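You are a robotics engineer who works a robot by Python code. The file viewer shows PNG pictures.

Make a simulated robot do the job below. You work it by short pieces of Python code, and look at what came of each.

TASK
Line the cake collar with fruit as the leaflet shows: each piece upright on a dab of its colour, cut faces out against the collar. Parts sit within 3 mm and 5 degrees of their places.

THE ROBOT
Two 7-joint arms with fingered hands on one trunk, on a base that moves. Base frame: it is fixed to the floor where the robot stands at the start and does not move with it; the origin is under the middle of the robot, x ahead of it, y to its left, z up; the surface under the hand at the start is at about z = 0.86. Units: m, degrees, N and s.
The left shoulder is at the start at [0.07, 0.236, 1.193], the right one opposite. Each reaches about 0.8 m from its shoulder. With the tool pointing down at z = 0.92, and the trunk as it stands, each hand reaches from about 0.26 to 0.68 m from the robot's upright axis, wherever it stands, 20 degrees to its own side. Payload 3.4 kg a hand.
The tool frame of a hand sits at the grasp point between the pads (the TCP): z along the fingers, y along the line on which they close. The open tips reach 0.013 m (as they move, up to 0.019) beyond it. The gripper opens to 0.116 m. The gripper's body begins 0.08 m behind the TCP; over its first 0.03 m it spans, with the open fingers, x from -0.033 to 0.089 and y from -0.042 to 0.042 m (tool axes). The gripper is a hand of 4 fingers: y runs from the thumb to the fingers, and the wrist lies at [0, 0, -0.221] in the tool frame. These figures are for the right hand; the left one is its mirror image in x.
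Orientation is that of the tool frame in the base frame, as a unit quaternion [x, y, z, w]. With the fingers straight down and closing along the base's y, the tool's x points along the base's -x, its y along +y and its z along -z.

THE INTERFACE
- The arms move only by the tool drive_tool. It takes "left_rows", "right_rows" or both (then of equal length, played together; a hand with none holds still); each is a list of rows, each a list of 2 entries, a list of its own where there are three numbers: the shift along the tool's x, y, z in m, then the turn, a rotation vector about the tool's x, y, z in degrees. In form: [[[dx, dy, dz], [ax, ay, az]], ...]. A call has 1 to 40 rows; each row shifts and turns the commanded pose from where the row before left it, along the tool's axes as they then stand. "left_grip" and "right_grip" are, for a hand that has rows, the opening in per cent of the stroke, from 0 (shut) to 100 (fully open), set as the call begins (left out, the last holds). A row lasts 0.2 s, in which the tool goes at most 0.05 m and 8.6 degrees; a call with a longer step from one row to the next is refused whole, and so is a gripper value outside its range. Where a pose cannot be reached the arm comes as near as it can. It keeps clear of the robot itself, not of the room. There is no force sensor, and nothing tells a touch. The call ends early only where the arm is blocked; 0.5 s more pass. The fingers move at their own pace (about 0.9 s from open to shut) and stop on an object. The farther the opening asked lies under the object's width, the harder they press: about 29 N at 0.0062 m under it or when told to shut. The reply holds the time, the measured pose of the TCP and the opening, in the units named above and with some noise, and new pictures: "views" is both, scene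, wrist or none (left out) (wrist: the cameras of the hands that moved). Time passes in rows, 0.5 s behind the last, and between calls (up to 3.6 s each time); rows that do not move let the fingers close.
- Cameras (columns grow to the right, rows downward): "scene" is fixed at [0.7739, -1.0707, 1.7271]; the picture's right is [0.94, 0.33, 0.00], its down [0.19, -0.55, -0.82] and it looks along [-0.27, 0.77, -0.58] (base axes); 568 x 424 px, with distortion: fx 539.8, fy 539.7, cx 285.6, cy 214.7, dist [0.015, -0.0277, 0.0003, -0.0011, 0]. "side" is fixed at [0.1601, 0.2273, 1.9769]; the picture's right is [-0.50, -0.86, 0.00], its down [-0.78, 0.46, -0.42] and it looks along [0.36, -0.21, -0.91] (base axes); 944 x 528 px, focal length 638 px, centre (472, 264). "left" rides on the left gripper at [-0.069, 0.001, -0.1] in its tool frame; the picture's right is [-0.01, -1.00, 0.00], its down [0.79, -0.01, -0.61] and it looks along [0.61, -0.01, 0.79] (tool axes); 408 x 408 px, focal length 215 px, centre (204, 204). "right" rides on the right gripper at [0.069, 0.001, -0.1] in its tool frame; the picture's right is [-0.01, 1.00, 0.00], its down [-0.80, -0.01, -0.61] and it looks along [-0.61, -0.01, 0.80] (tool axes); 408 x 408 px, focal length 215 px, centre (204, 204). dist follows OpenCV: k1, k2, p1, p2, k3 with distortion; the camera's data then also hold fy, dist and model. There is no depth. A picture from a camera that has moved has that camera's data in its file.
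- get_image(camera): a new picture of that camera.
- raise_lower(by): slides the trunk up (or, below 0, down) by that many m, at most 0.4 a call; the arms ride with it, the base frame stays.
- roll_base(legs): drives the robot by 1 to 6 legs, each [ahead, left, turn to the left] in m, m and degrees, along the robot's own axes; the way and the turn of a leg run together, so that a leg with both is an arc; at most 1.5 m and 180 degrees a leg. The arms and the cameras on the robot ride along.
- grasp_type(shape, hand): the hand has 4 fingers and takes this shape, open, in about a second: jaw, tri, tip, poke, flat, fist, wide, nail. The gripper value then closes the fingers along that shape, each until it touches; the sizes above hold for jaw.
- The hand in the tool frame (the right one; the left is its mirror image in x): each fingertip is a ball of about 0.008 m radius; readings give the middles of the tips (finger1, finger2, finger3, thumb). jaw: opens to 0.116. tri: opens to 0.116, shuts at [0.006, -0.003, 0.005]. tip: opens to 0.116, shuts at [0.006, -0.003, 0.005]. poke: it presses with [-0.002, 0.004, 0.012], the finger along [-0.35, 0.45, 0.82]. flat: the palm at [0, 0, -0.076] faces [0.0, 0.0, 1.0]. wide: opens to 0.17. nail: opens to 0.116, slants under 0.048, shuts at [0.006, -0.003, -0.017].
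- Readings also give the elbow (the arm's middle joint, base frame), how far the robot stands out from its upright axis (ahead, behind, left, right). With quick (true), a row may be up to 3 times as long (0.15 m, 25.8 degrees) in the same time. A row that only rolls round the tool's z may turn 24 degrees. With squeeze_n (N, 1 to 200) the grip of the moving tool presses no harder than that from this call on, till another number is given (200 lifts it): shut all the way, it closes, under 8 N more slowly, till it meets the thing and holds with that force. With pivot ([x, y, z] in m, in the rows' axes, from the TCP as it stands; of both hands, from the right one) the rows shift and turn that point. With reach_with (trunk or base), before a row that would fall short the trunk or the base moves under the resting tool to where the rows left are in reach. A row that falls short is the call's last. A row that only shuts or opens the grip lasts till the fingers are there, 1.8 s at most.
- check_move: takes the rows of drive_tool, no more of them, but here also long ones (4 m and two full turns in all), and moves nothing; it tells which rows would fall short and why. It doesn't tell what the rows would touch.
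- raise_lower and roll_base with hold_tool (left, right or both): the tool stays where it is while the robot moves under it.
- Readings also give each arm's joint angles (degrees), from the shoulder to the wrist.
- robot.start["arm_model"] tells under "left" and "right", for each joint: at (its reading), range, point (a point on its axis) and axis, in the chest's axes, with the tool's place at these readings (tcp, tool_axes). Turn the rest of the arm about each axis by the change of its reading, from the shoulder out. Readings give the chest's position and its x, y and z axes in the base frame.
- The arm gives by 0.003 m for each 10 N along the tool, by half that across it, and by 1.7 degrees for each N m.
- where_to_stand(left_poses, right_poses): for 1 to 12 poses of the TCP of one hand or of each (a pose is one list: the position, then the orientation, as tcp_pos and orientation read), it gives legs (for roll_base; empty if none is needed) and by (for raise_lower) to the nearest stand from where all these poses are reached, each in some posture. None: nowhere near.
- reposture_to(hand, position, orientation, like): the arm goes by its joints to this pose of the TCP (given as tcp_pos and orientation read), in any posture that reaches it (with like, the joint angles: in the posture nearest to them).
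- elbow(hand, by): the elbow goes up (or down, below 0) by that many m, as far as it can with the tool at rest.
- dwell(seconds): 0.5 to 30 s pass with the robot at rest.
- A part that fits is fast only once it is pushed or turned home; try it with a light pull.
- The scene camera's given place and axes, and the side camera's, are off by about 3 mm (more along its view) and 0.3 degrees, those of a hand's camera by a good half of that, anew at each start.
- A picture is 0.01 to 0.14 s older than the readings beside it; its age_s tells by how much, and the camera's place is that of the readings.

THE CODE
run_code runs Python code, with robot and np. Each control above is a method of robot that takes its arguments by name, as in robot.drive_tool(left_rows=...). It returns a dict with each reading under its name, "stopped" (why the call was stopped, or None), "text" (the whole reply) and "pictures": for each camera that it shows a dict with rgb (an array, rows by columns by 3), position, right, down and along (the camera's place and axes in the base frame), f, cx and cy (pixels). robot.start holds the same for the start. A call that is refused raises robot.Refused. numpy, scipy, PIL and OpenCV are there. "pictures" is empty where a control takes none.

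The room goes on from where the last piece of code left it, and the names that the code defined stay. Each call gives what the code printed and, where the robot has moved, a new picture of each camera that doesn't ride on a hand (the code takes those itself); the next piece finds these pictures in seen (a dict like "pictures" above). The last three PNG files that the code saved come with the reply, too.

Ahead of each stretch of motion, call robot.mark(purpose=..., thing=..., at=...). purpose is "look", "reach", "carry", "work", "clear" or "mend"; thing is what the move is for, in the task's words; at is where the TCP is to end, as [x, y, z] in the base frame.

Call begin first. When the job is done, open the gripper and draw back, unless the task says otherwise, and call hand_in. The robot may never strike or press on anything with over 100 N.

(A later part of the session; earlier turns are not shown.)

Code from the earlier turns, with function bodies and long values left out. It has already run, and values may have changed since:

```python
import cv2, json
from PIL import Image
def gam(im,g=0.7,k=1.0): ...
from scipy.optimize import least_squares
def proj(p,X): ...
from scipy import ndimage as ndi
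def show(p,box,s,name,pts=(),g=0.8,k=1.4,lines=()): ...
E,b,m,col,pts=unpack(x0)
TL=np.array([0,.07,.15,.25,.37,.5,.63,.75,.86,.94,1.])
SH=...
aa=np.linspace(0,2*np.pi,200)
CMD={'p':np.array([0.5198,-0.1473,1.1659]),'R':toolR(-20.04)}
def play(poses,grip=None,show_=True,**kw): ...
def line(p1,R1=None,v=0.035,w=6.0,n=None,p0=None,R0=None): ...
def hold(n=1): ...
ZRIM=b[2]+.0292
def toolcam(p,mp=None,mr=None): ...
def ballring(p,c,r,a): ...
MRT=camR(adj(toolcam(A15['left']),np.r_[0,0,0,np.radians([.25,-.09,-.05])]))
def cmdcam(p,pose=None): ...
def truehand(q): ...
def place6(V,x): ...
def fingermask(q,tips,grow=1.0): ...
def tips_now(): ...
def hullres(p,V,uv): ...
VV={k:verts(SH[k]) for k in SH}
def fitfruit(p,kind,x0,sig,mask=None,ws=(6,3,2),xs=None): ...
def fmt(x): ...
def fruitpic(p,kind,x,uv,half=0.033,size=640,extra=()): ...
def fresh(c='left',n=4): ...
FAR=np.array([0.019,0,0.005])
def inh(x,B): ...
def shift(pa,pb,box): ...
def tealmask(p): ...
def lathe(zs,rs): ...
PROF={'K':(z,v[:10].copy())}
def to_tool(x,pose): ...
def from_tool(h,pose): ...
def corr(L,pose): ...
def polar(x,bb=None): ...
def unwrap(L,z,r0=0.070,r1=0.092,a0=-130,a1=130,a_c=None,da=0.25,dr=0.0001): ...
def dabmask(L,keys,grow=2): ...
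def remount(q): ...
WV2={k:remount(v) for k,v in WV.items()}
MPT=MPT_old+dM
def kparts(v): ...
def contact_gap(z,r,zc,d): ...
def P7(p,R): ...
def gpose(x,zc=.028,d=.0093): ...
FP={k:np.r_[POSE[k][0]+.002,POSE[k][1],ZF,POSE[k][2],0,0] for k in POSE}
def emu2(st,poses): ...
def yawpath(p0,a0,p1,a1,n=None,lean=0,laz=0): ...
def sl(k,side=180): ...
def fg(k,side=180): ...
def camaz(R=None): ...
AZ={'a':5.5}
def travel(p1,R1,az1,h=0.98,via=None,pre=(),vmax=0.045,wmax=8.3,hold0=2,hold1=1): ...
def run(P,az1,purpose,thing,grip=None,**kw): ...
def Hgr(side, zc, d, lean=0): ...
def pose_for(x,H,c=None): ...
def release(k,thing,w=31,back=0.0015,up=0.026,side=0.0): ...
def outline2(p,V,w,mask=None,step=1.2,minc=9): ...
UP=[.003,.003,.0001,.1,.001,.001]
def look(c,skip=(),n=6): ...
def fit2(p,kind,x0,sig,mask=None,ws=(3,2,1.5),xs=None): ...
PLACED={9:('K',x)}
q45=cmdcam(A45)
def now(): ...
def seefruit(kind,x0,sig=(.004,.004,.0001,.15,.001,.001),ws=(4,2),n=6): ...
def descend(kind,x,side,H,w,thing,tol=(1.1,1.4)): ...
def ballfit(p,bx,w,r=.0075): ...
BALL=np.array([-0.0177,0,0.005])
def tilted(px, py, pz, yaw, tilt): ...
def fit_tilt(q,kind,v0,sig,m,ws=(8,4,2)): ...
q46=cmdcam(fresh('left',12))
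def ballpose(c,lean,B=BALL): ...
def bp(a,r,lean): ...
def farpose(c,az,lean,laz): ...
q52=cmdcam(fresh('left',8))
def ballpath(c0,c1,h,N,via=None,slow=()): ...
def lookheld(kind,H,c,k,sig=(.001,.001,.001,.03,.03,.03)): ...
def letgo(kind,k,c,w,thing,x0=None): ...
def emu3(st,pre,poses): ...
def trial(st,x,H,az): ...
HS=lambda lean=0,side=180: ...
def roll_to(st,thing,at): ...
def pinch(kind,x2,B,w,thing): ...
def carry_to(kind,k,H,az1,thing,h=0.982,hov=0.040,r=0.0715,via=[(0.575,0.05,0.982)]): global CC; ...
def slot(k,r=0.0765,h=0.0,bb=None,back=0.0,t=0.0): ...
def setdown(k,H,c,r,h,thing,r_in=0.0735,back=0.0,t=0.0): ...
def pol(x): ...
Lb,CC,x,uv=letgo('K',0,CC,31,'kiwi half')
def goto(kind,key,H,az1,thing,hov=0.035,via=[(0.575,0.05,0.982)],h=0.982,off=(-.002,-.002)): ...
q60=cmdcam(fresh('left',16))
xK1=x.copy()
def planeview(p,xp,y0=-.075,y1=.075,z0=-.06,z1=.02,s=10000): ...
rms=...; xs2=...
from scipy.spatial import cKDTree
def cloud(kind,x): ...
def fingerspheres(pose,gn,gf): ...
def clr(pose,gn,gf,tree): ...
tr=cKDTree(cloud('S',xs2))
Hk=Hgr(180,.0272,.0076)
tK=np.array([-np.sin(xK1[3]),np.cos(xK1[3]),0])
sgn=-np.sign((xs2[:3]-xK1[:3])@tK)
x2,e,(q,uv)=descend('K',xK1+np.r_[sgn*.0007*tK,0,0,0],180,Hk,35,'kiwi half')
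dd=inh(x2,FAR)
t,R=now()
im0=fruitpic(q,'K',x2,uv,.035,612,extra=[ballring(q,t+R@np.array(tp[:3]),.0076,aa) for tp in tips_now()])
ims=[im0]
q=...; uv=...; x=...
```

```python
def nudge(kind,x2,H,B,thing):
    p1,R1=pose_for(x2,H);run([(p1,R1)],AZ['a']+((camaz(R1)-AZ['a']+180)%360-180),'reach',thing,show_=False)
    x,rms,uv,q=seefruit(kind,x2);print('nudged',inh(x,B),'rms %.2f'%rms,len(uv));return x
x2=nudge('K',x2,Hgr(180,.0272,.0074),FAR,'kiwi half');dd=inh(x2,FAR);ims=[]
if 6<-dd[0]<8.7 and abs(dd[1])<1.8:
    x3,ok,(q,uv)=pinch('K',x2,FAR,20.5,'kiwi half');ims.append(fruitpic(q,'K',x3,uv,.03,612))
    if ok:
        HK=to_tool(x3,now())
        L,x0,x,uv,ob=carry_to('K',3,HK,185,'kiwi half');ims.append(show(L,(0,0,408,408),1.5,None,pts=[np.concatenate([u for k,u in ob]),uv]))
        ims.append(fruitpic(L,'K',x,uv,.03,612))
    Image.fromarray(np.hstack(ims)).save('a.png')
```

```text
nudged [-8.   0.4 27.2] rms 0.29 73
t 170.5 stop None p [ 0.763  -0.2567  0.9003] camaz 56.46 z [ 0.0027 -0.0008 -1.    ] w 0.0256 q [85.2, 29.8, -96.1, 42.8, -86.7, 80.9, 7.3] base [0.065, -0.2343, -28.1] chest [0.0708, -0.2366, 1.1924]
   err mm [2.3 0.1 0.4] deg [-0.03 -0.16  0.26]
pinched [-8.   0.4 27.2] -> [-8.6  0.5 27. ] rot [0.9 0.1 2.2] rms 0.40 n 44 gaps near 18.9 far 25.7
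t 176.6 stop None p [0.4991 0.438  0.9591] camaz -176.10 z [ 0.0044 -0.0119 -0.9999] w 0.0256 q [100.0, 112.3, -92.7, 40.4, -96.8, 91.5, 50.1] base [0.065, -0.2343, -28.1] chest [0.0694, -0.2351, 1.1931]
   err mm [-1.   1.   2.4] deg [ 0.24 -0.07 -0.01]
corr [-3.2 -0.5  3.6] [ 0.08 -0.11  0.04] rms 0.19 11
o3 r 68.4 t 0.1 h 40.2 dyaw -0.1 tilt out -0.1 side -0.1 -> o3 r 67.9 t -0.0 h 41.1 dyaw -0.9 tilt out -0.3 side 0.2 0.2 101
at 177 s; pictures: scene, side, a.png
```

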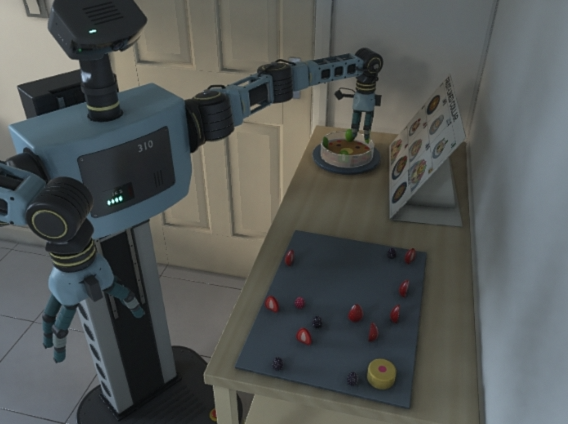

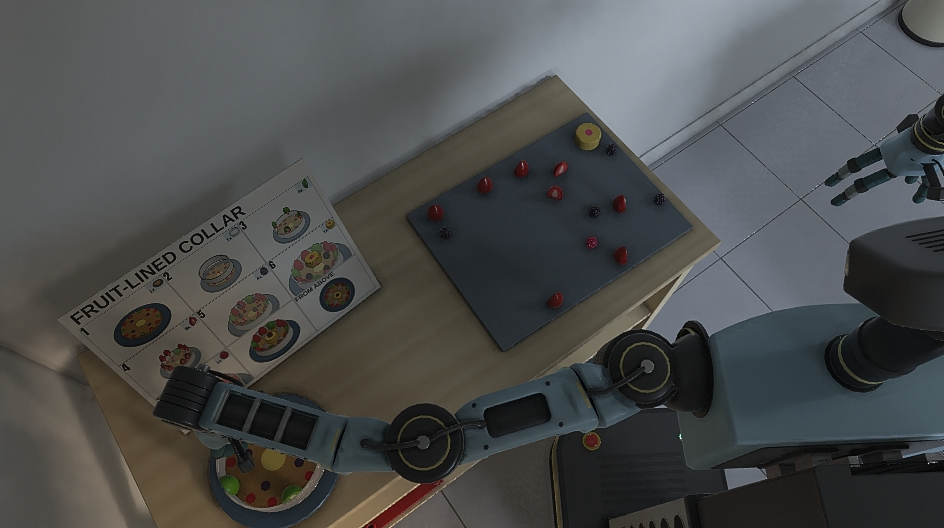

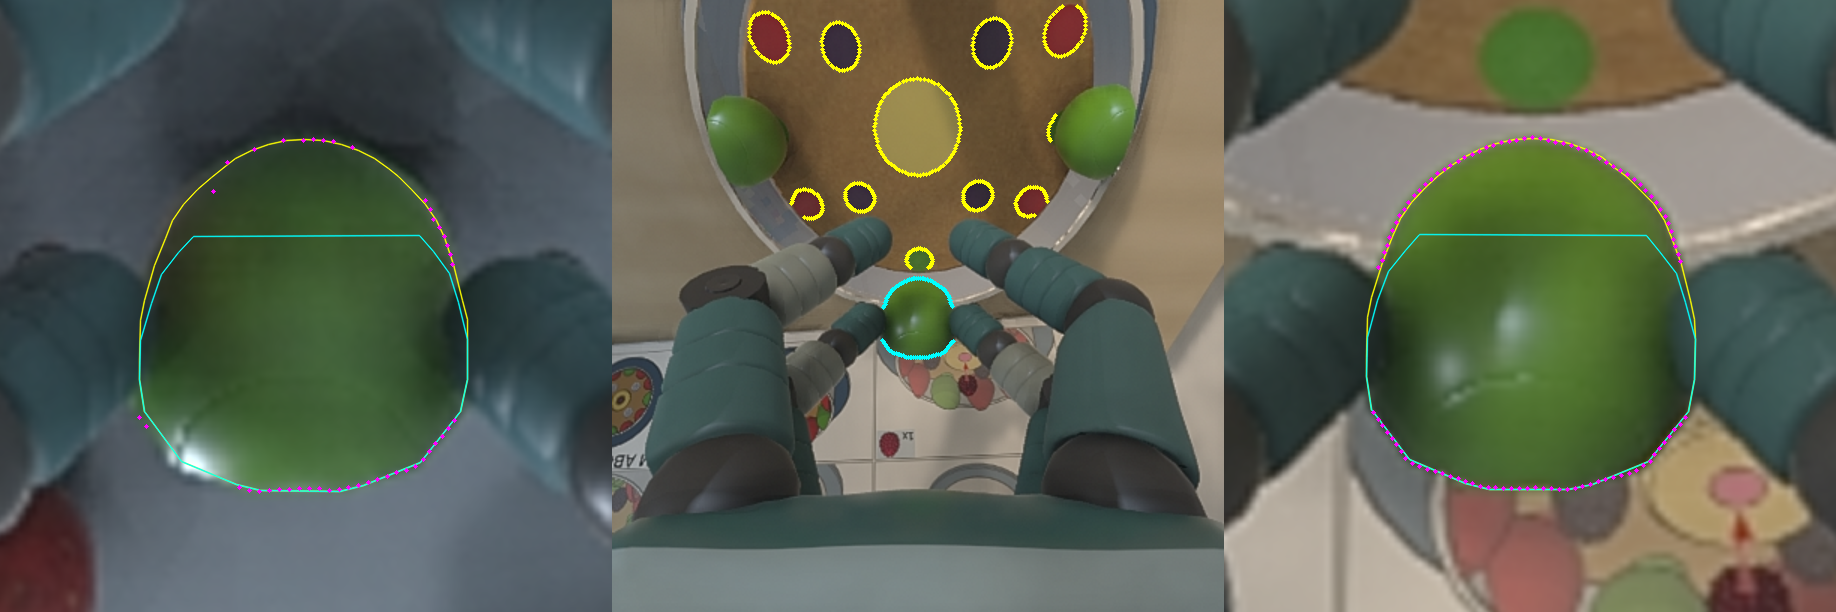

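```python
L61=L;HK=to_tool((x+x0)/2,truehand(L))
for k in (0,6):
    xx,rms,uvk=fit2(L61,'K',slot(k,.077),UP,None);print('placed',polar(xx),round(rms,2));PLACED[k]=('K',xx)
ims=[fruitpic(L61,'K',PLACED[6][1],uvk,.03,600)]
setdown(3,HK,CC,0.0772,-0.0002,'kiwi half',back=2)
La,CC,x,uv=lookheld('K',HK,CC,3);ims.append(fruitpic(La,'K',x,uv,.03,600))
r_,t_,h_=pol(x)
if 75.8<r_+.6*max(h_,0)<78.5 and abs(t_)<1.5 and h_<1.8:
    Lb,CC,x,uv=letgo('K',3,CC,31,'kiwi half');ims.append(fruitpic(Lb,'K',x,uv,.03,600))
Image.fromarray(np.hstack(ims)).save('a.png')
```

```text
placed o0 r 75.7 t 0.5 h 0.0 dyaw 2.2 tilt out 0.0 side 0.0 0.43
placed o6 r 77.4 t 0.6 h 0.0 dyaw -2.4 tilt out 0.0 side -0.0 0.44
t 178.0 stop None p [0.5078 0.4394 0.9172] camaz -175.52 z [ 0.0383 -0.0065 -0.9992] w 0.0256 q [106.3, 111.2, -104.9, 37.3, -92.0, 84.3, 49.2] base [0.065, -0.2343, -28.1] chest [0.0692, -0.2352, 1.1931]
   err mm [-0.3  2.   2.3] deg [ 0.22 -0.13  0.04]
corr [-2.09  0.12  4.24] [ 0.02 -0.1  -0.09] rms 0.21 11
o3 r 78.4 t 0.4 h 0.4 dyaw -0.1 tilt out -2.1 side -0.0 -> o3 r 77.6 t 0.3 h 1.1 dyaw -0.2 tilt out -1.3 side 0.3 0.11
t 178.9 stop None p [0.5076 0.4394 0.9172] camaz -175.52 z [ 0.0383 -0.0065 -0.9992] w 0.0304 q [106.3, 111.2, -105.0, 37.3, -92.0, 84.3, 49.2] base [0.065, -0.2343, -28.1] chest [0.0692, -0.2353, 1.1931]
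   err mm [-0.5  2.   2.3] deg [ 0.22 -0.13  0.04]
corr [-2.24  0.14  4.15] [ 0.   -0.1  -0.08] rms 0.22 13
upright o3 r 78.4 t 0.5 h 0.0 dyaw -0.0 tilt out 0.0 side -0.0 0.27
free    o3 r 77.8 t 0.5 h 0.3 dyaw -0.6 tilt out 1.5 side -0.4 0.19
at 179 s; pictures: scene, side, a.png
```

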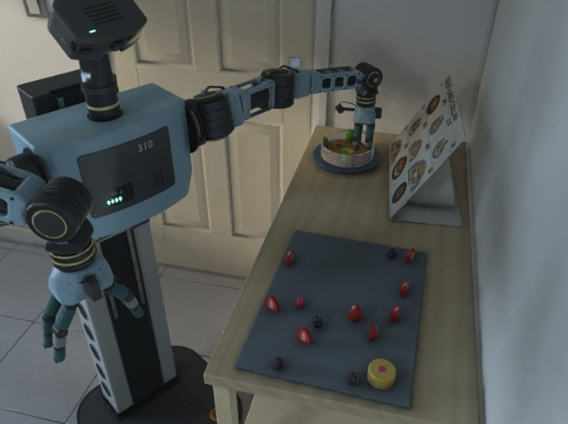

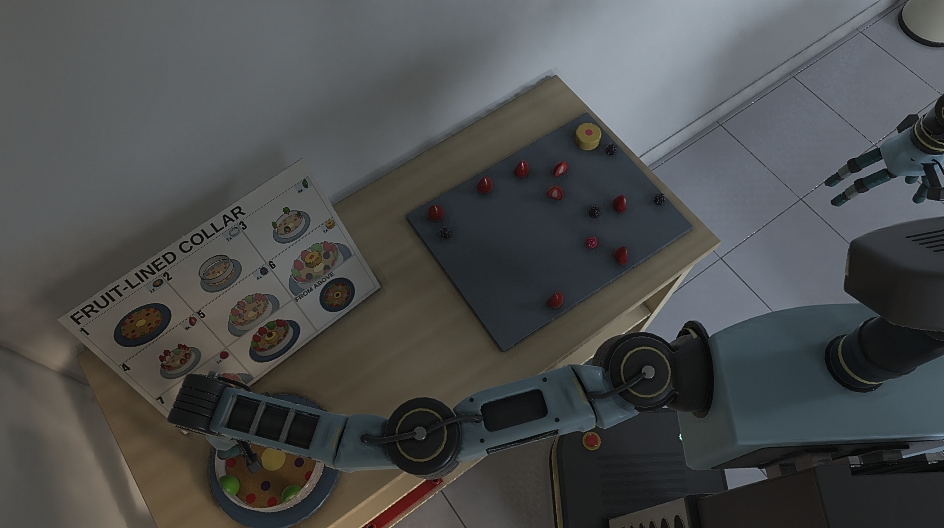

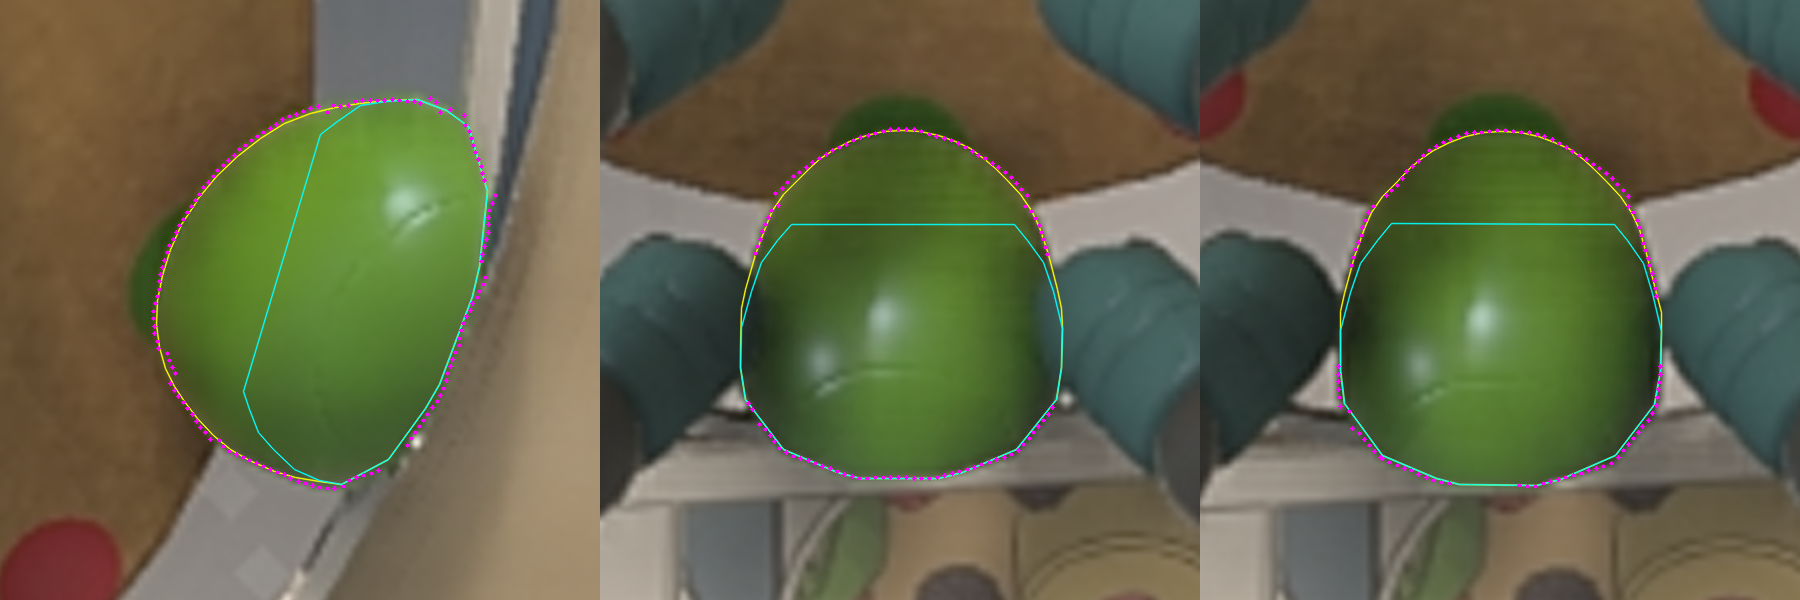

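```python
pairs=[('q52',q52,'S0'),('q52',q52,'S1'),('q52',q52,'S2'),('q45',q45,'S0'),('q45',q45,'S1'),('q46',q46,'S0'),('q46',q46,'S1'),('q22',WV2['q22'],'S3'),('q22',WV2['q22'],'S4'),('q23',WV2['q23'],'S4'),('q15',WV2['q15'],'S5'),('q22',WV2['q22'],'S7'),('q31',WV2['q31'],'S7')]
FP['S0'][3]=np.radians(337);XS=[];ims=[]
for nm,p,k in pairs:
    x,rms,uv,sd=fitfruit(p,'S',FP[k]+[.001,0,0,0,0,0],[.01,.01,.0001,.15,.001,.001],tealmask(p),ws=(7,4,2));XS.append(x)
    im=fruitpic(p,'S',x,[],.028,320).copy();cv2.putText(im,'%s %s %.0f'%(k,nm,np.degrees(x[3])%360),(3,14),0,.5,(255,255,255),1);ims.append(im)
ims+=[np.zeros_like(ims[0])]*(15-len(ims))
Image.fromarray(np.vstack([np.hstack(ims[i:i+5]) for i in (0,5,10)])).save('a.png')
```

```text
at 179 s; pictures: a.png
```

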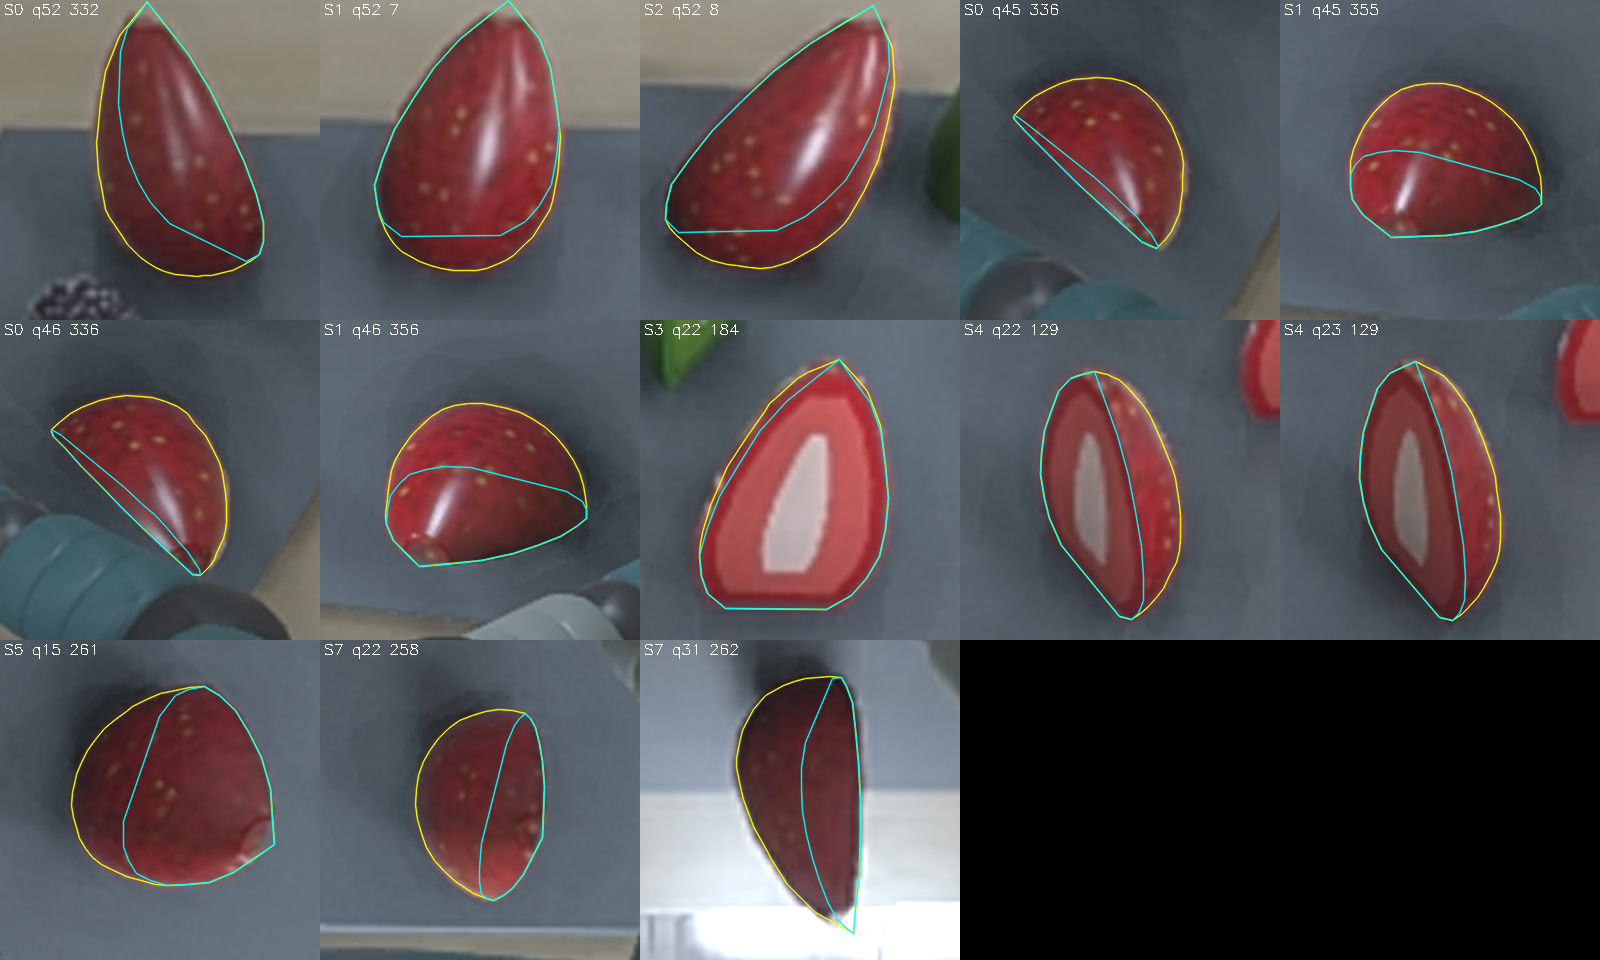

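```python
sz=np.array([0,3,6,10,14,18,22,26,30,33,36,38.5,40.5,41.5]);sr=np.array([12,14.3,15.6,16.4,16.3,15.6,14.5,13,11.2,9.6,7.6,5.8,4,1.5])
n=len(pairs);ks=sorted(set(k for _,_,k in pairs));yaw0={k:np.median([XS[i][3] for i in range(n) if pairs[i][2]==k]) for k in ks};yaw0['S1']=np.radians(355.5);yaw0['S2']=np.radians(3.3);yaw0['S0']=np.radians(336.4)
v=np.r_[sr,0,np.zeros(3*n),np.zeros(len(ks))]
def sparts(v):
    z=sz*(1+v[14]*.01);V=lathe(z,v[:14]);X=[np.r_[XS[i][:3]+v[15+3*i:18+3*i]*1e-3,yaw0[pairs[i][2]]+np.radians(v[15+3*n+ks.index(pairs[i][2])]),0,0] for i in range(n)];return z,V,X
TM={nm:tealmask(p) for nm,p,k in pairs}
for w in (3,2,1.6):
    z,V,X=sparts(v);ob=[outline2(pairs[i][1],place6(V,X[i]),w,TM[pairs[i][0]],step=1.2) for i in range(n)]
    def fr(v):
        z,V,X=sparts(v);sl=np.diff(v[:14])/np.diff(z)
        return np.r_[np.concatenate([hullres(pairs[i][1],place6(V,X[i]),ob[i]) for i in range(n)])/.5,(v[:14]-sr)/3,v[14]/5,v[15:15+3*n]/np.tile([4,4,.6],n),v[15+3*n:]/4,np.maximum(np.diff(sl),0)*60,np.diff(sl[:11])/.25]
    s=least_squares(fr,v,loss='soft_l1',max_nfev=20);v=s.x
z,V,X=sparts(v);print(z.round(1));print(v[:14].round(2));print(np.degrees(np.arctan(-np.diff(v[:14])/np.diff(z))).round(0),v[17:15+3*n:3].round(1),{k:round(np.degrees(yaw0[k])%360+v[15+3*n+i],1) for i,k in enumerate(ks)})
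PROF['S']=(z.copy(),v[:14].copy());VV['S']=V
def faceimg(p,x,s=16):
    tt,zz=np.meshgrid(np.arange(-22,22,1/s),np.arange(46,-4,-1/s));W=place6(np.c_[0*tt.ravel(),tt.ravel(),zz.ravel()]*1e-3,x);u=proj(p,W)
    im=np.stack([ndi.map_coordinates(p['f32'][...,j],[u[:,1]-.5,u[:,0]-.5],order=3) for j in range(3)],-1).reshape(*tt.shape,3);im=gam(im.clip(0,255),.7,1.7).copy()
    for zq in range(0,46,5): im[int((46-zq)*s)-1,::8]=(255,255,0)
    z_,r_=PROF['S'];cv2.polylines(im,[np.int32(np.r_[np.c_[22+r_,46-z_],np.c_[22-r_,46-z_][::-1]]*s)],True,(0,255,255),1,cv2.LINE_AA);return im
Image.fromarray(np.hstack([faceimg(pairs[7][1],X[7]),faceimg(pairs[9][1],X[9])])).save('b.png')
ims=[fruitpic(pairs[i][1],'S',X[i],ob[i][::2],.028,400) for i in (0,1,2,4,5,6,10,12)]
Image.fromarray(np.vstack([np.hstack(ims[:4]),np.hstack(ims[4:])])).save('a.png')
```

```text
[ 0.   2.9  5.8  9.7 13.5 17.4 21.2 25.1 29.  31.9 34.8 37.2 39.1 40.1]
[12.53 14.19 15.53 16.12 16.23 15.34 14.45 13.04 11.13  9.69  8.02  5.9   4.2   2.17]
[-30. -25.  -9.  -2.  13.  13.  20.  26.  26.  30.  41.  41.  65.] [-3.1 -1.6 -0.7  4.2  2.6  2.4  1.6 -0.3 -0.   0.7  0.   1.7 -1.7] {'S0': np.float64(337.1), 'S1': np.float64(355.0), 'S2': np.float64(3.0), 'S3': np.float64(183.2), 'S4': np.float64(128.9), 'S5': np.float64(261.3), 'S7': np.float64(257.4)}
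at 179 s; pictures: b.png, a.png
```

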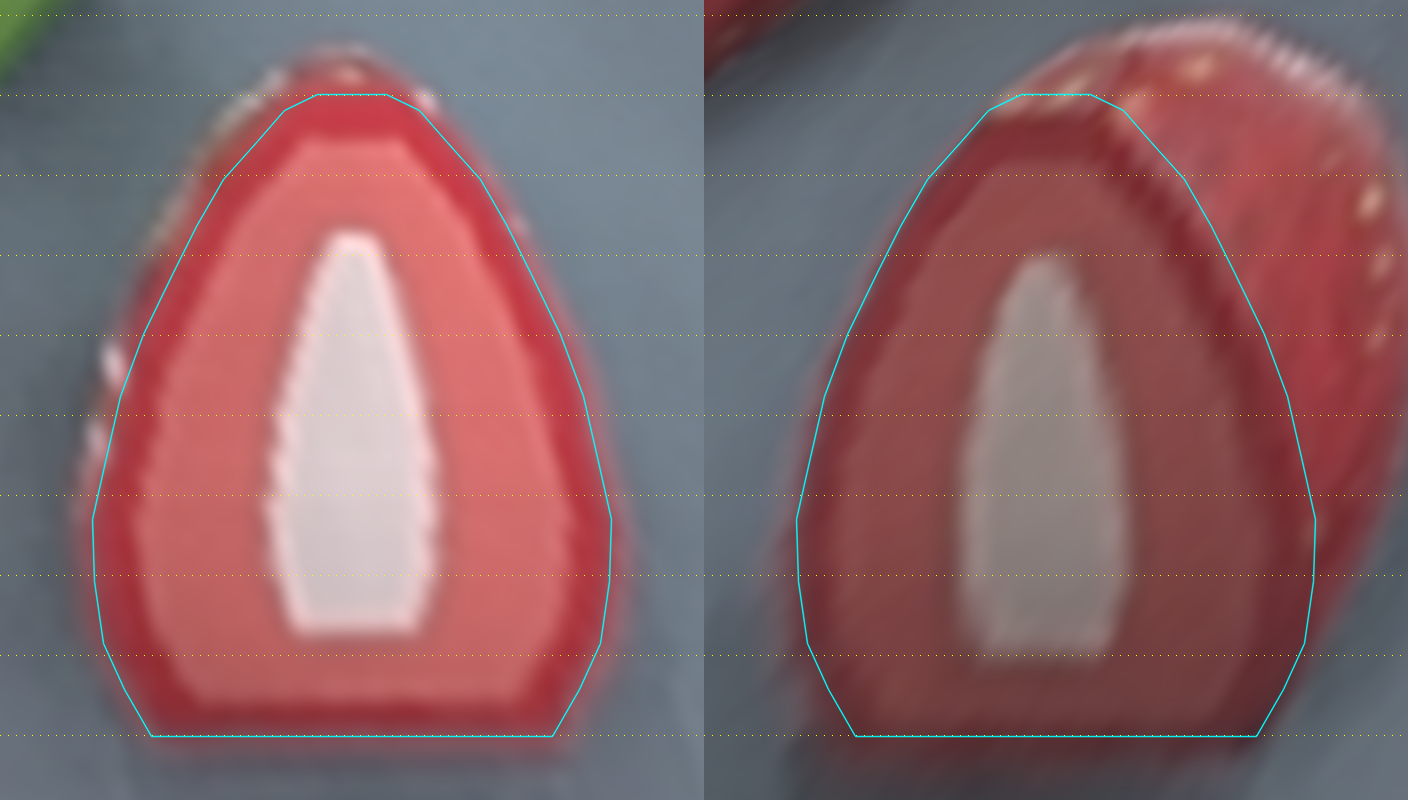

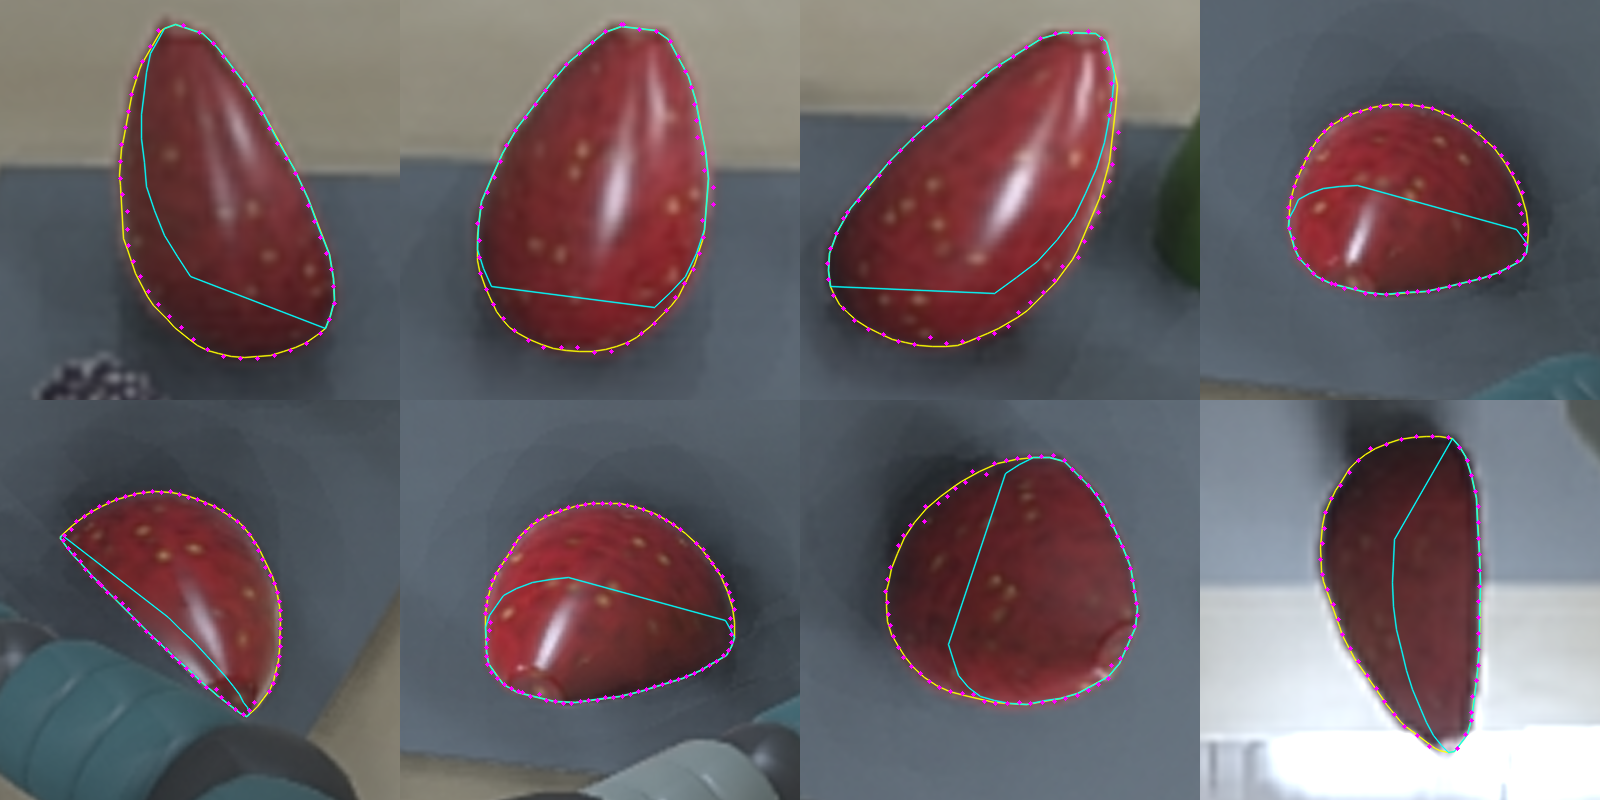

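```python
PROF['K']=(np.array([0,3,7,12,18,24,28.7,35.4,38.3,39.3]),np.array([11.8,13.9,15.7,16.5,17.1,16.5,15.7,11.2,5.9,3.]))
def wallcloud(r=.0793):
    a=np.radians(np.arange(0,360,.4));o=[np.c_[b[0]+r*np.cos(a),b[1]+r*np.sin(a),np.full(len(a),z)] for z in np.arange(ZRIM,ZRIM-.012,-.0008)]
    o+=[np.c_[b[0]+rr*np.cos(a),b[1]+rr*np.sin(a),np.full(len(a),ZRIM)] for rr in np.arange(r,r+.004,.0008)];return np.concatenate(o)
TW=cKDTree(wallcloud());TK=cKDTree(cloud('K',slot(3,.077)));TS=cKDTree(cloud('S',slot(5,.077)))
def hbase(back): return 0.0125*np.sin(np.radians(back))
for zc,d in [(33.5,2),(34.5,2),(35.5,2),(34.5,.5),(34.5,3.5)]:
    g=contact_gap(*PROF['S'],zc,d)-.6
    for back in (3,6,9):
        po=pose_for(slot(4,.0767,hbase(back),back=back),Hgr(180,zc*1e-3,d*1e-3,6))
        print(zc,d,'gap %.1f'%g,'back',back,'| loaded wall,K,S',[clr(po,g-3,g-3,T_).min() for T_ in (TW,TK,TS)],'| open',[clr(po,g+1.5,g+1.5,T_).min() for T_ in (TW,TK,TS)])
```

```text
33.5 2 gap 18.8 back 3 | loaded wall,K,S [np.float64(-1.0), np.float64(1.7), np.float64(5.1)] | open [np.float64(-1.4), np.float64(-0.1), np.float64(3.3)]
33.5 2 gap 18.8 back 6 | loaded wall,K,S [np.float64(0.5), np.float64(1.6), np.float64(4.9)] | open [np.float64(0.1), np.float64(-0.3), np.float64(3.1)]
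33.5 2 gap 18.8 back 9 | loaded wall,K,S [np.float64(2.0), np.float64(1.5), np.float64(4.8)] | open [np.float64(1.6), np.float64(-0.6), np.float64(3.0)]
34.5 2 gap 17.8 back 3 | loaded wall,K,S [np.float64(-0.2), np.float64(2.6), np.float64(6.0)] | open [np.float64(-0.5), np.float64(0.8), np.float64(4.2)]
34.5 2 gap 17.8 back 6 | loaded wall,K,S [np.float64(1.3), np.float64(2.5), np.float64(5.8)] | open [np.float64(1.0), np.float64(0.4), np.float64(4.0)]
34.5 2 gap 17.8 back 9 | loaded wall,K,S [np.float64(2.8), np.float64(2.2), np.float64(5.8)] | open [np.float64(2.4), np.float64(0.1), np.float64(3.9)]
35.5 2 gap 16.8 back 3 | loaded wall,K,S [np.float64(0.7), np.float64(3.5), np.float64(6.9)] | open [np.float64(0.4), np.float64(1.4), np.float64(5.1)]
35.5 2 gap 16.8 back 6 | loaded wall,K,S [np.float64(2.2), np.float64(3.1), np.float64(6.7)] | open [np.float64(1.8), np.float64(1.1), np.float64(4.9)]
35.5 2 gap 16.8 back 9 | loaded wall,K,S [np.float64(3.7), np.float64(2.9), np.float64(6.7)] | open [np.float64(3.3), np.float64(1.0), np.float64(4.8)]
34.5 0.5 gap 18.0 back 3 | loaded wall,K,S [np.float64(-1.0), np.float64(3.0), np.float64(6.3)] | open [np.float64(-1.3), np.float64(1.2), np.float64(4.6)]
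34.5 0.5 gap 18.0 back 6 | loaded wall,K,S [np.float64(0.4), np.float64(2.8), np.float64(6.0)] | open [np.float64(0.1), np.float64(0.8), np.float64(4.2)]
34.5 0.5 gap 18.0 back 9 | loaded wall,K,S [np.float64(1.9), np.float64(2.5), np.float64(5.9)] | open [np.float64(1.5), np.float64(0.5), np.float64(4.0)]
34.5 3.5 gap 17.3 back 3 | loaded wall,K,S [np.float64(0.8), np.float64(2.5), np.float64(5.9)] | open [np.float64(0.5), np.float64(0.5), np.float64(4.0)]
34.5 3.5 gap 17.3 back 6 | loaded wall,K,S [np.float64(2.4), np.float64(2.3), np.float64(5.8)] | open [np.float64(2.0), np.float64(0.2), np.float64(3.9)]
34.5 3.5 gap 17.3 back 9 | loaded wall,K,S [np.float64(3.9), np.float64(2.1), np.float64(5.8)] | open [np.float64(3.5), np.float64(-0.0), np.float64(3.9)]
at 179 s; pictures: none, as the robot has not moved
```

```python
for k,yw in dict(S0=337.1,S1=355,S2=3,S3=183.2,S4=128.9,S5=261.3,S7=257.4).items(): FP[k][3]=np.radians(yw)
HS1=Hgr(180,.0342,.002,6)
x,q,uv=goto('S','S1',HS1,175,'strawberry half',hov=0.028,via=None,off=(0,0))
xz,rms,uvz,_=seefruit('S',x,(.004,.004,.004,.15,.001,.001),ws=(3,2));print('z free',fmt(xz),rms)
Image.fromarray(np.hstack([fruitpic(q,'S',x,uv,.028,700),show(q,(0,0,408,408),700/408,None)])).save('a.png')
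```

```text
t 184.0 stop None p [ 0.7211 -0.1392  0.9333] camaz 175.06 z [ 0.1036 -0.0065 -0.9946] w 0.0299 q [93.2, 63.8, -101.0, 86.3, -92.5, 77.7, 136.1] base [0.065, -0.2343, -28.1] chest [0.0713, -0.2369, 1.1924]
   err mm [3.7 1.  0.4] deg [0.14 0.03 0.07]
[ 738.8 -142.1  867.7] yaw 355.0 tilt [0. 0.] -> [ 738.1 -143.   867.7] yaw 353.7 tilt [0. 0.] rms 0.28 89
z free [ 737.6 -143.   868.5] yaw 354.1 tilt [0. 0.] 0.2637346242314206
at 184 s; pictures: scene, side, a.png
```

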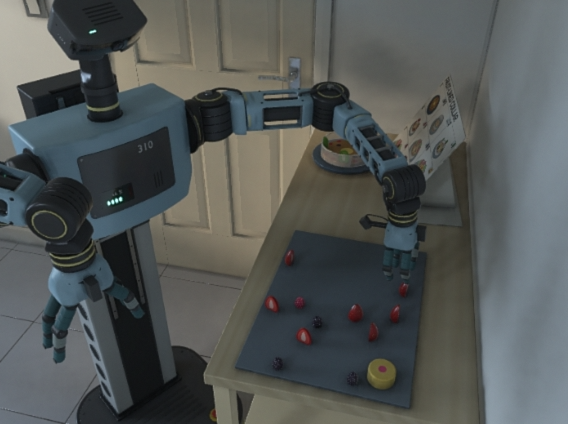

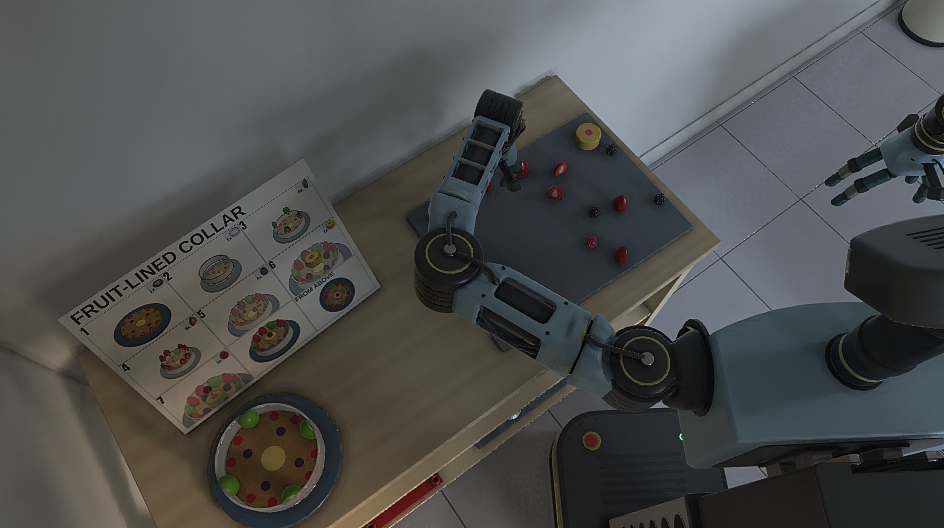

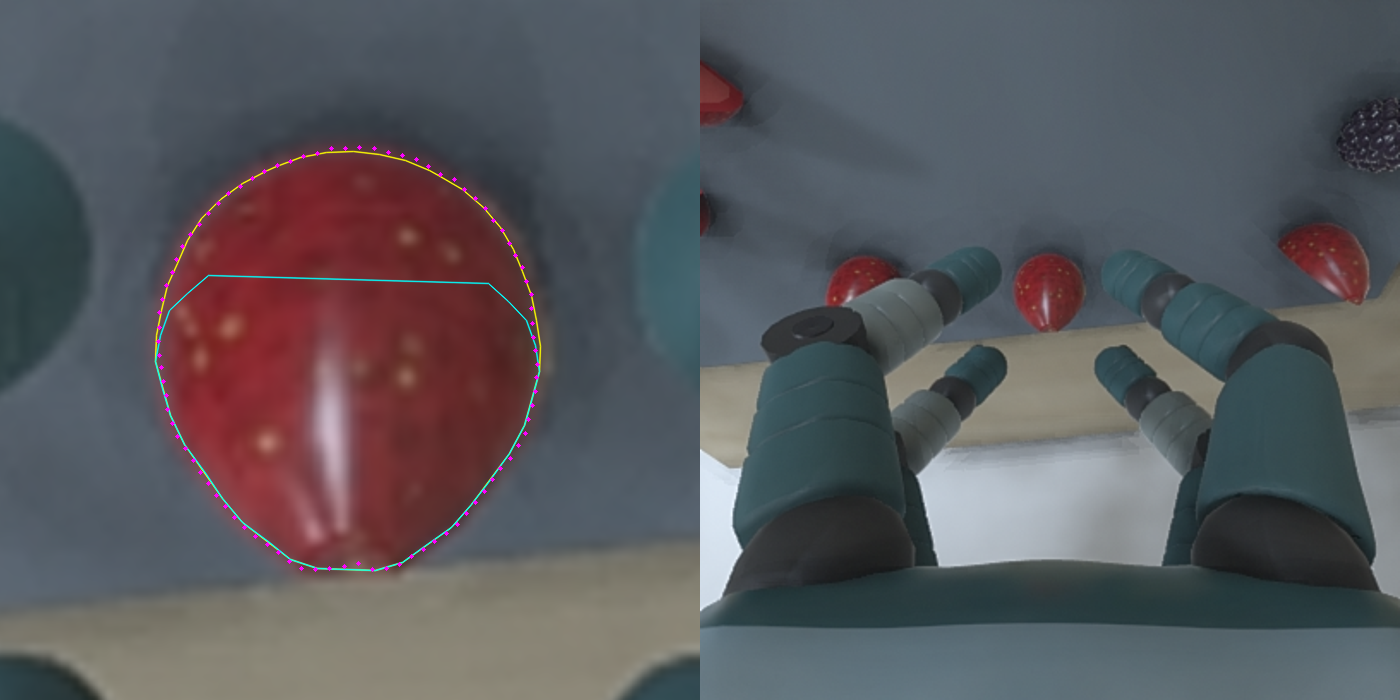

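```python
x[3]=np.radians(354.5)
x2,e,(q,uv)=descend('S',x,180,HS1,26,'strawberry half')
xz,rms,uvz,_=seefruit('S',x2,(.004,.004,.004,.15,.001,.001),ws=(3,2));print('z free',fmt(xz),inh(xz,FAR),rms)
t,R=now();qS0=q
Image.fromarray(fruitpic(q,'S',x2,uv,.032,800,extra=[ballring(q,t+R@np.array(tp[:3]),.0076,aa) for tp in tips_now()])).save('a.png')
```

```text
t 185.2 stop None p [ 0.7194 -0.1378  0.9056] camaz 174.48 z [ 0.1056 -0.0091 -0.9944] w 0.0244 q [90.2, 63.1, -101.7, 85.3, -93.5, 74.2, 135.8] base [0.065, -0.2343, -28.1] chest [0.0713, -0.2368, 1.1924]
   err mm [2.6 3.2 0.7] deg [ 0.05 -0.1  -0.01]
ball in fruit [-1.4  0.8 34.3] err [-0.6 -0.7 -0.1] dyaw 3.4 rms 0.32
z free [ 738.3 -143.8  866.6] yaw 357.3 tilt [-0.  0.] [-2.2  0.9 35.3] 0.26160822215006707
at 185 s; pictures: scene, side, a.png
```

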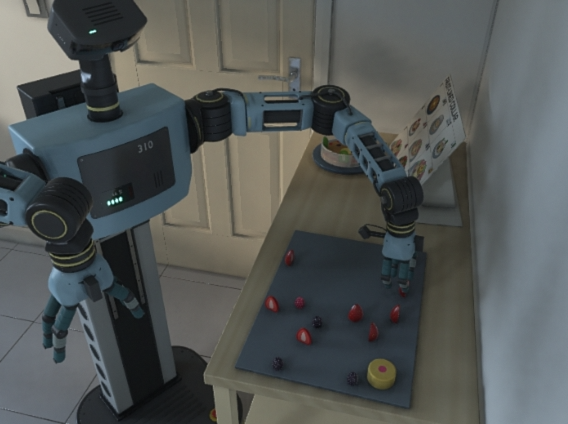

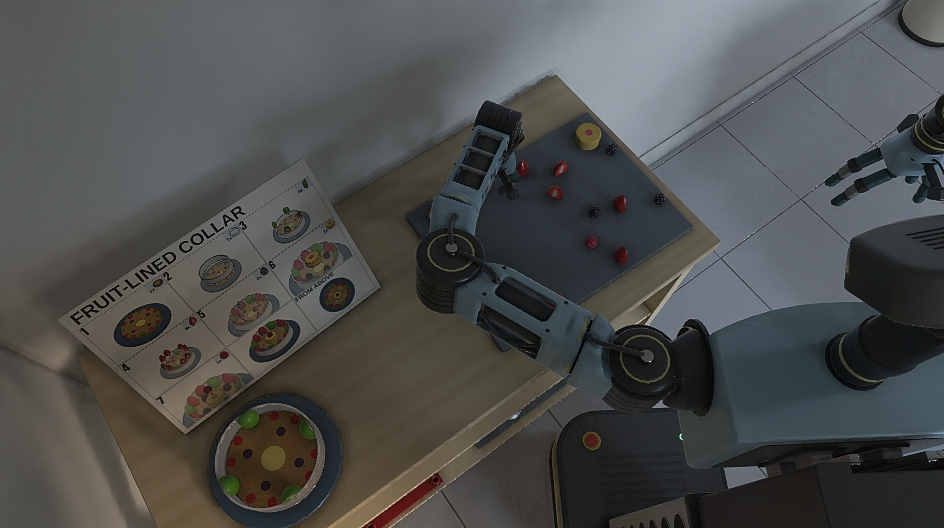

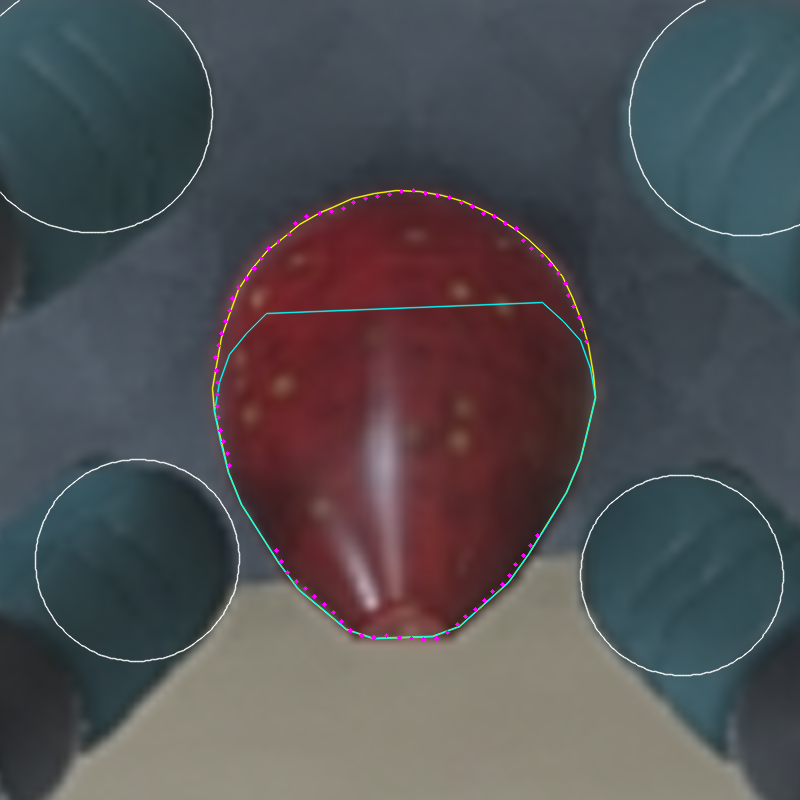

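```python
x2[3]=np.radians(355.3)
x3,ok,(q,uv)=pinch('S',x2,FAR,10.5,'strawberry half');qS1=q
if np.linalg.norm(inh(x2,FAR)-inh(x3,FAR))<3:
    HK=to_tool(x3,now())
    run(line(CMD['p']+[0,0,.006],n=2),AZ['a'],'carry','strawberry half')
    x4,rms,uv,qS2=seefruit('S',from_tool(HK,now()),(.003,.003,.003,.02,.05,.05),ws=(7,4,2));print(inh(x4,FAR),rms,len(uv),np.array(tips_now())[:,1:3]*1000)
else: qS2=qS1
Image.fromarray(np.hstack([show(v,(160,150,250,250),6,None,g=.7,k=1.6) for v in (qS0,qS1,qS2)])).save('a.png')
```

```text
t 186.6 stop None p [ 0.7192 -0.1395  0.9058] camaz 174.49 z [ 0.1075 -0.0112 -0.9941] w 0.0114 q [90.2, 63.0, -101.7, 85.3, -93.5, 74.2, 135.8] base [0.065, -0.2343, -28.1] chest [0.071, -0.237, 1.1924]
   err mm [2.4 1.5 0.9] deg [-0.07 -0.21 -0.02]
pinched [-1.4  0.8 34.3] -> [-1.   0.1 34.5] rot [ 0.1 -1.2 -2.9] rms 0.29 n 65 gaps near 12.5 far 17.2
t 187.7 stop None p [ 0.7182 -0.1385  0.9116] camaz 174.49 z [ 0.1055 -0.0111 -0.9944] w 0.011 q [90.7, 63.3, -101.4, 85.9, -93.4, 75.0, 136.0] base [0.065, -0.2343, -28.1] chest [0.0712, -0.2369, 1.1924]
   err mm [1.4 2.5 0.7] deg [-0.06 -0.1  -0.02]
[-3.   0.2 36.6] 0.26417577850995316 68 [[ 14.6   4.3]
 [ 14.6   5.5]
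 [-16.2   5.8]
 [-13.9   4.8]]
at 188 s; pictures: scene, side, a.png
```

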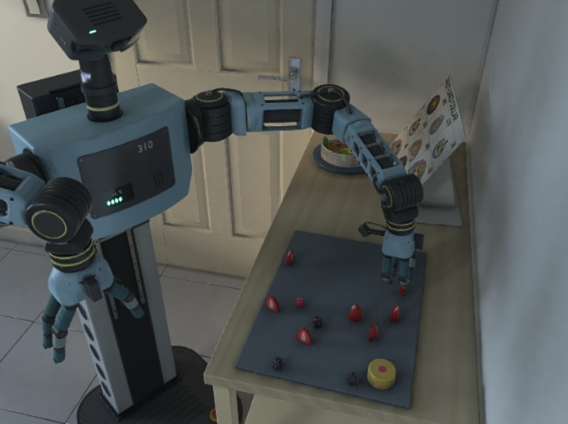

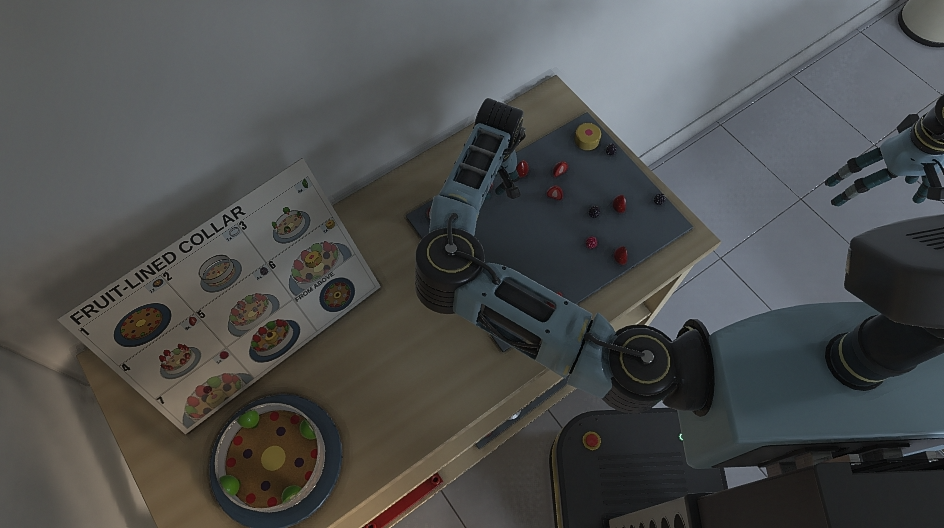

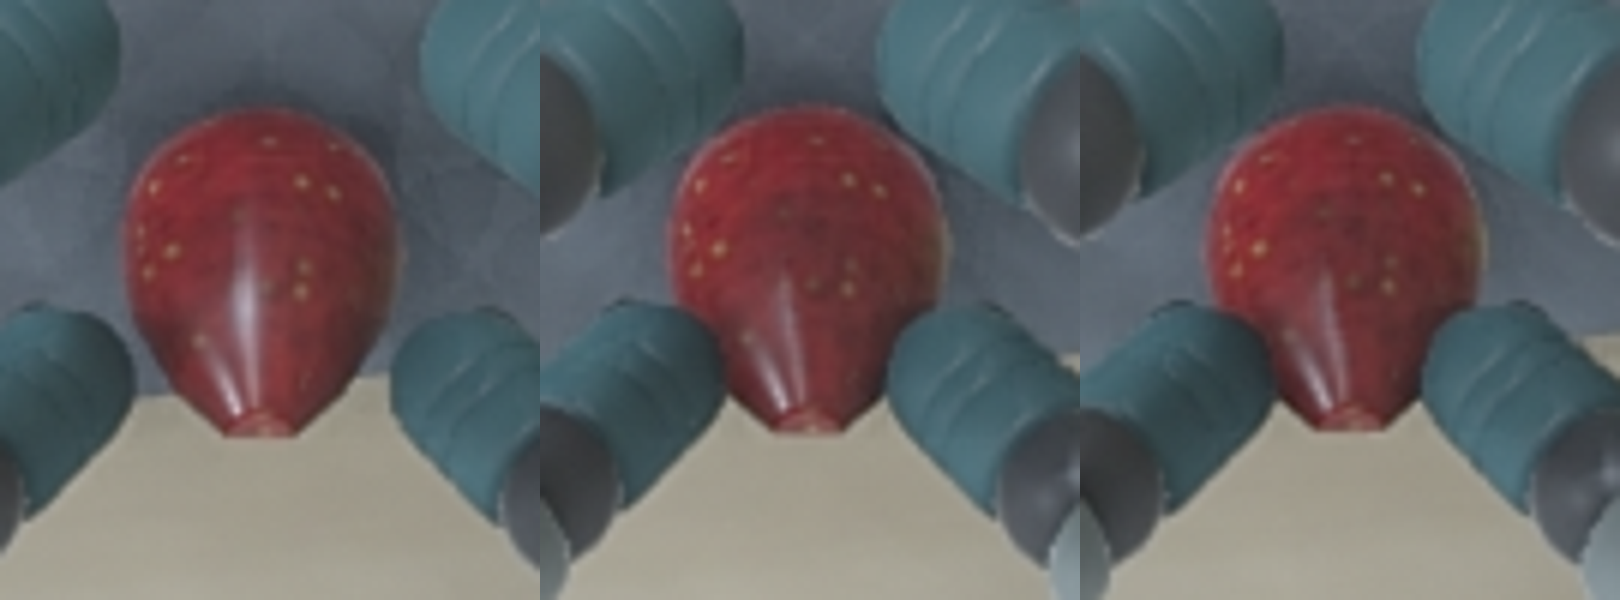

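```python
robot.mark(purpose='carry',thing='strawberry half',at=[float(v) for v in CMD['p']])
play(hold(1),grip=7.3/1.16)
x5,rms,uv,qS3=seefruit('S',from_tool(HK,now()),(.001,.001,.001,.01,.03,.03),ws=(4,2));print(inh(x5,FAR),rms,len(uv),np.array(tips_now())[:,1:3]*1000)
print(shift(qS2,qS3,(190,170,222,215)),shift(qS1,qS3,(190,170,222,215)))
Image.fromarray(np.hstack([show(v,(160,150,250,250),6,None,g=.7,k=1.6) for v in (qS1,qS2,qS3)])).save('a.png')
```

```text
t 188.4 stop None p [ 0.7183 -0.1384  0.9115] camaz 174.49 z [ 0.1055 -0.0111 -0.9944] w 0.0107 q [90.7, 63.3, -101.4, 85.8, -93.4, 75.0, 136.0] base [0.065, -0.2343, -28.1] chest [0.0713, -0.2369, 1.1924]
   err mm [1.5 2.6 0.6] deg [-0.06 -0.1  -0.02]
[-2.1  0.7 35.7] 0.29552386091506866 30 [[  9.5   3. ]
 [ 16.    5.1]
 [-15.2   5.2]
 [-10.5   3.8]]
[-0.729  0.119] [-0.69  -0.011]
at 188 s; pictures: scene, side, a.png
```

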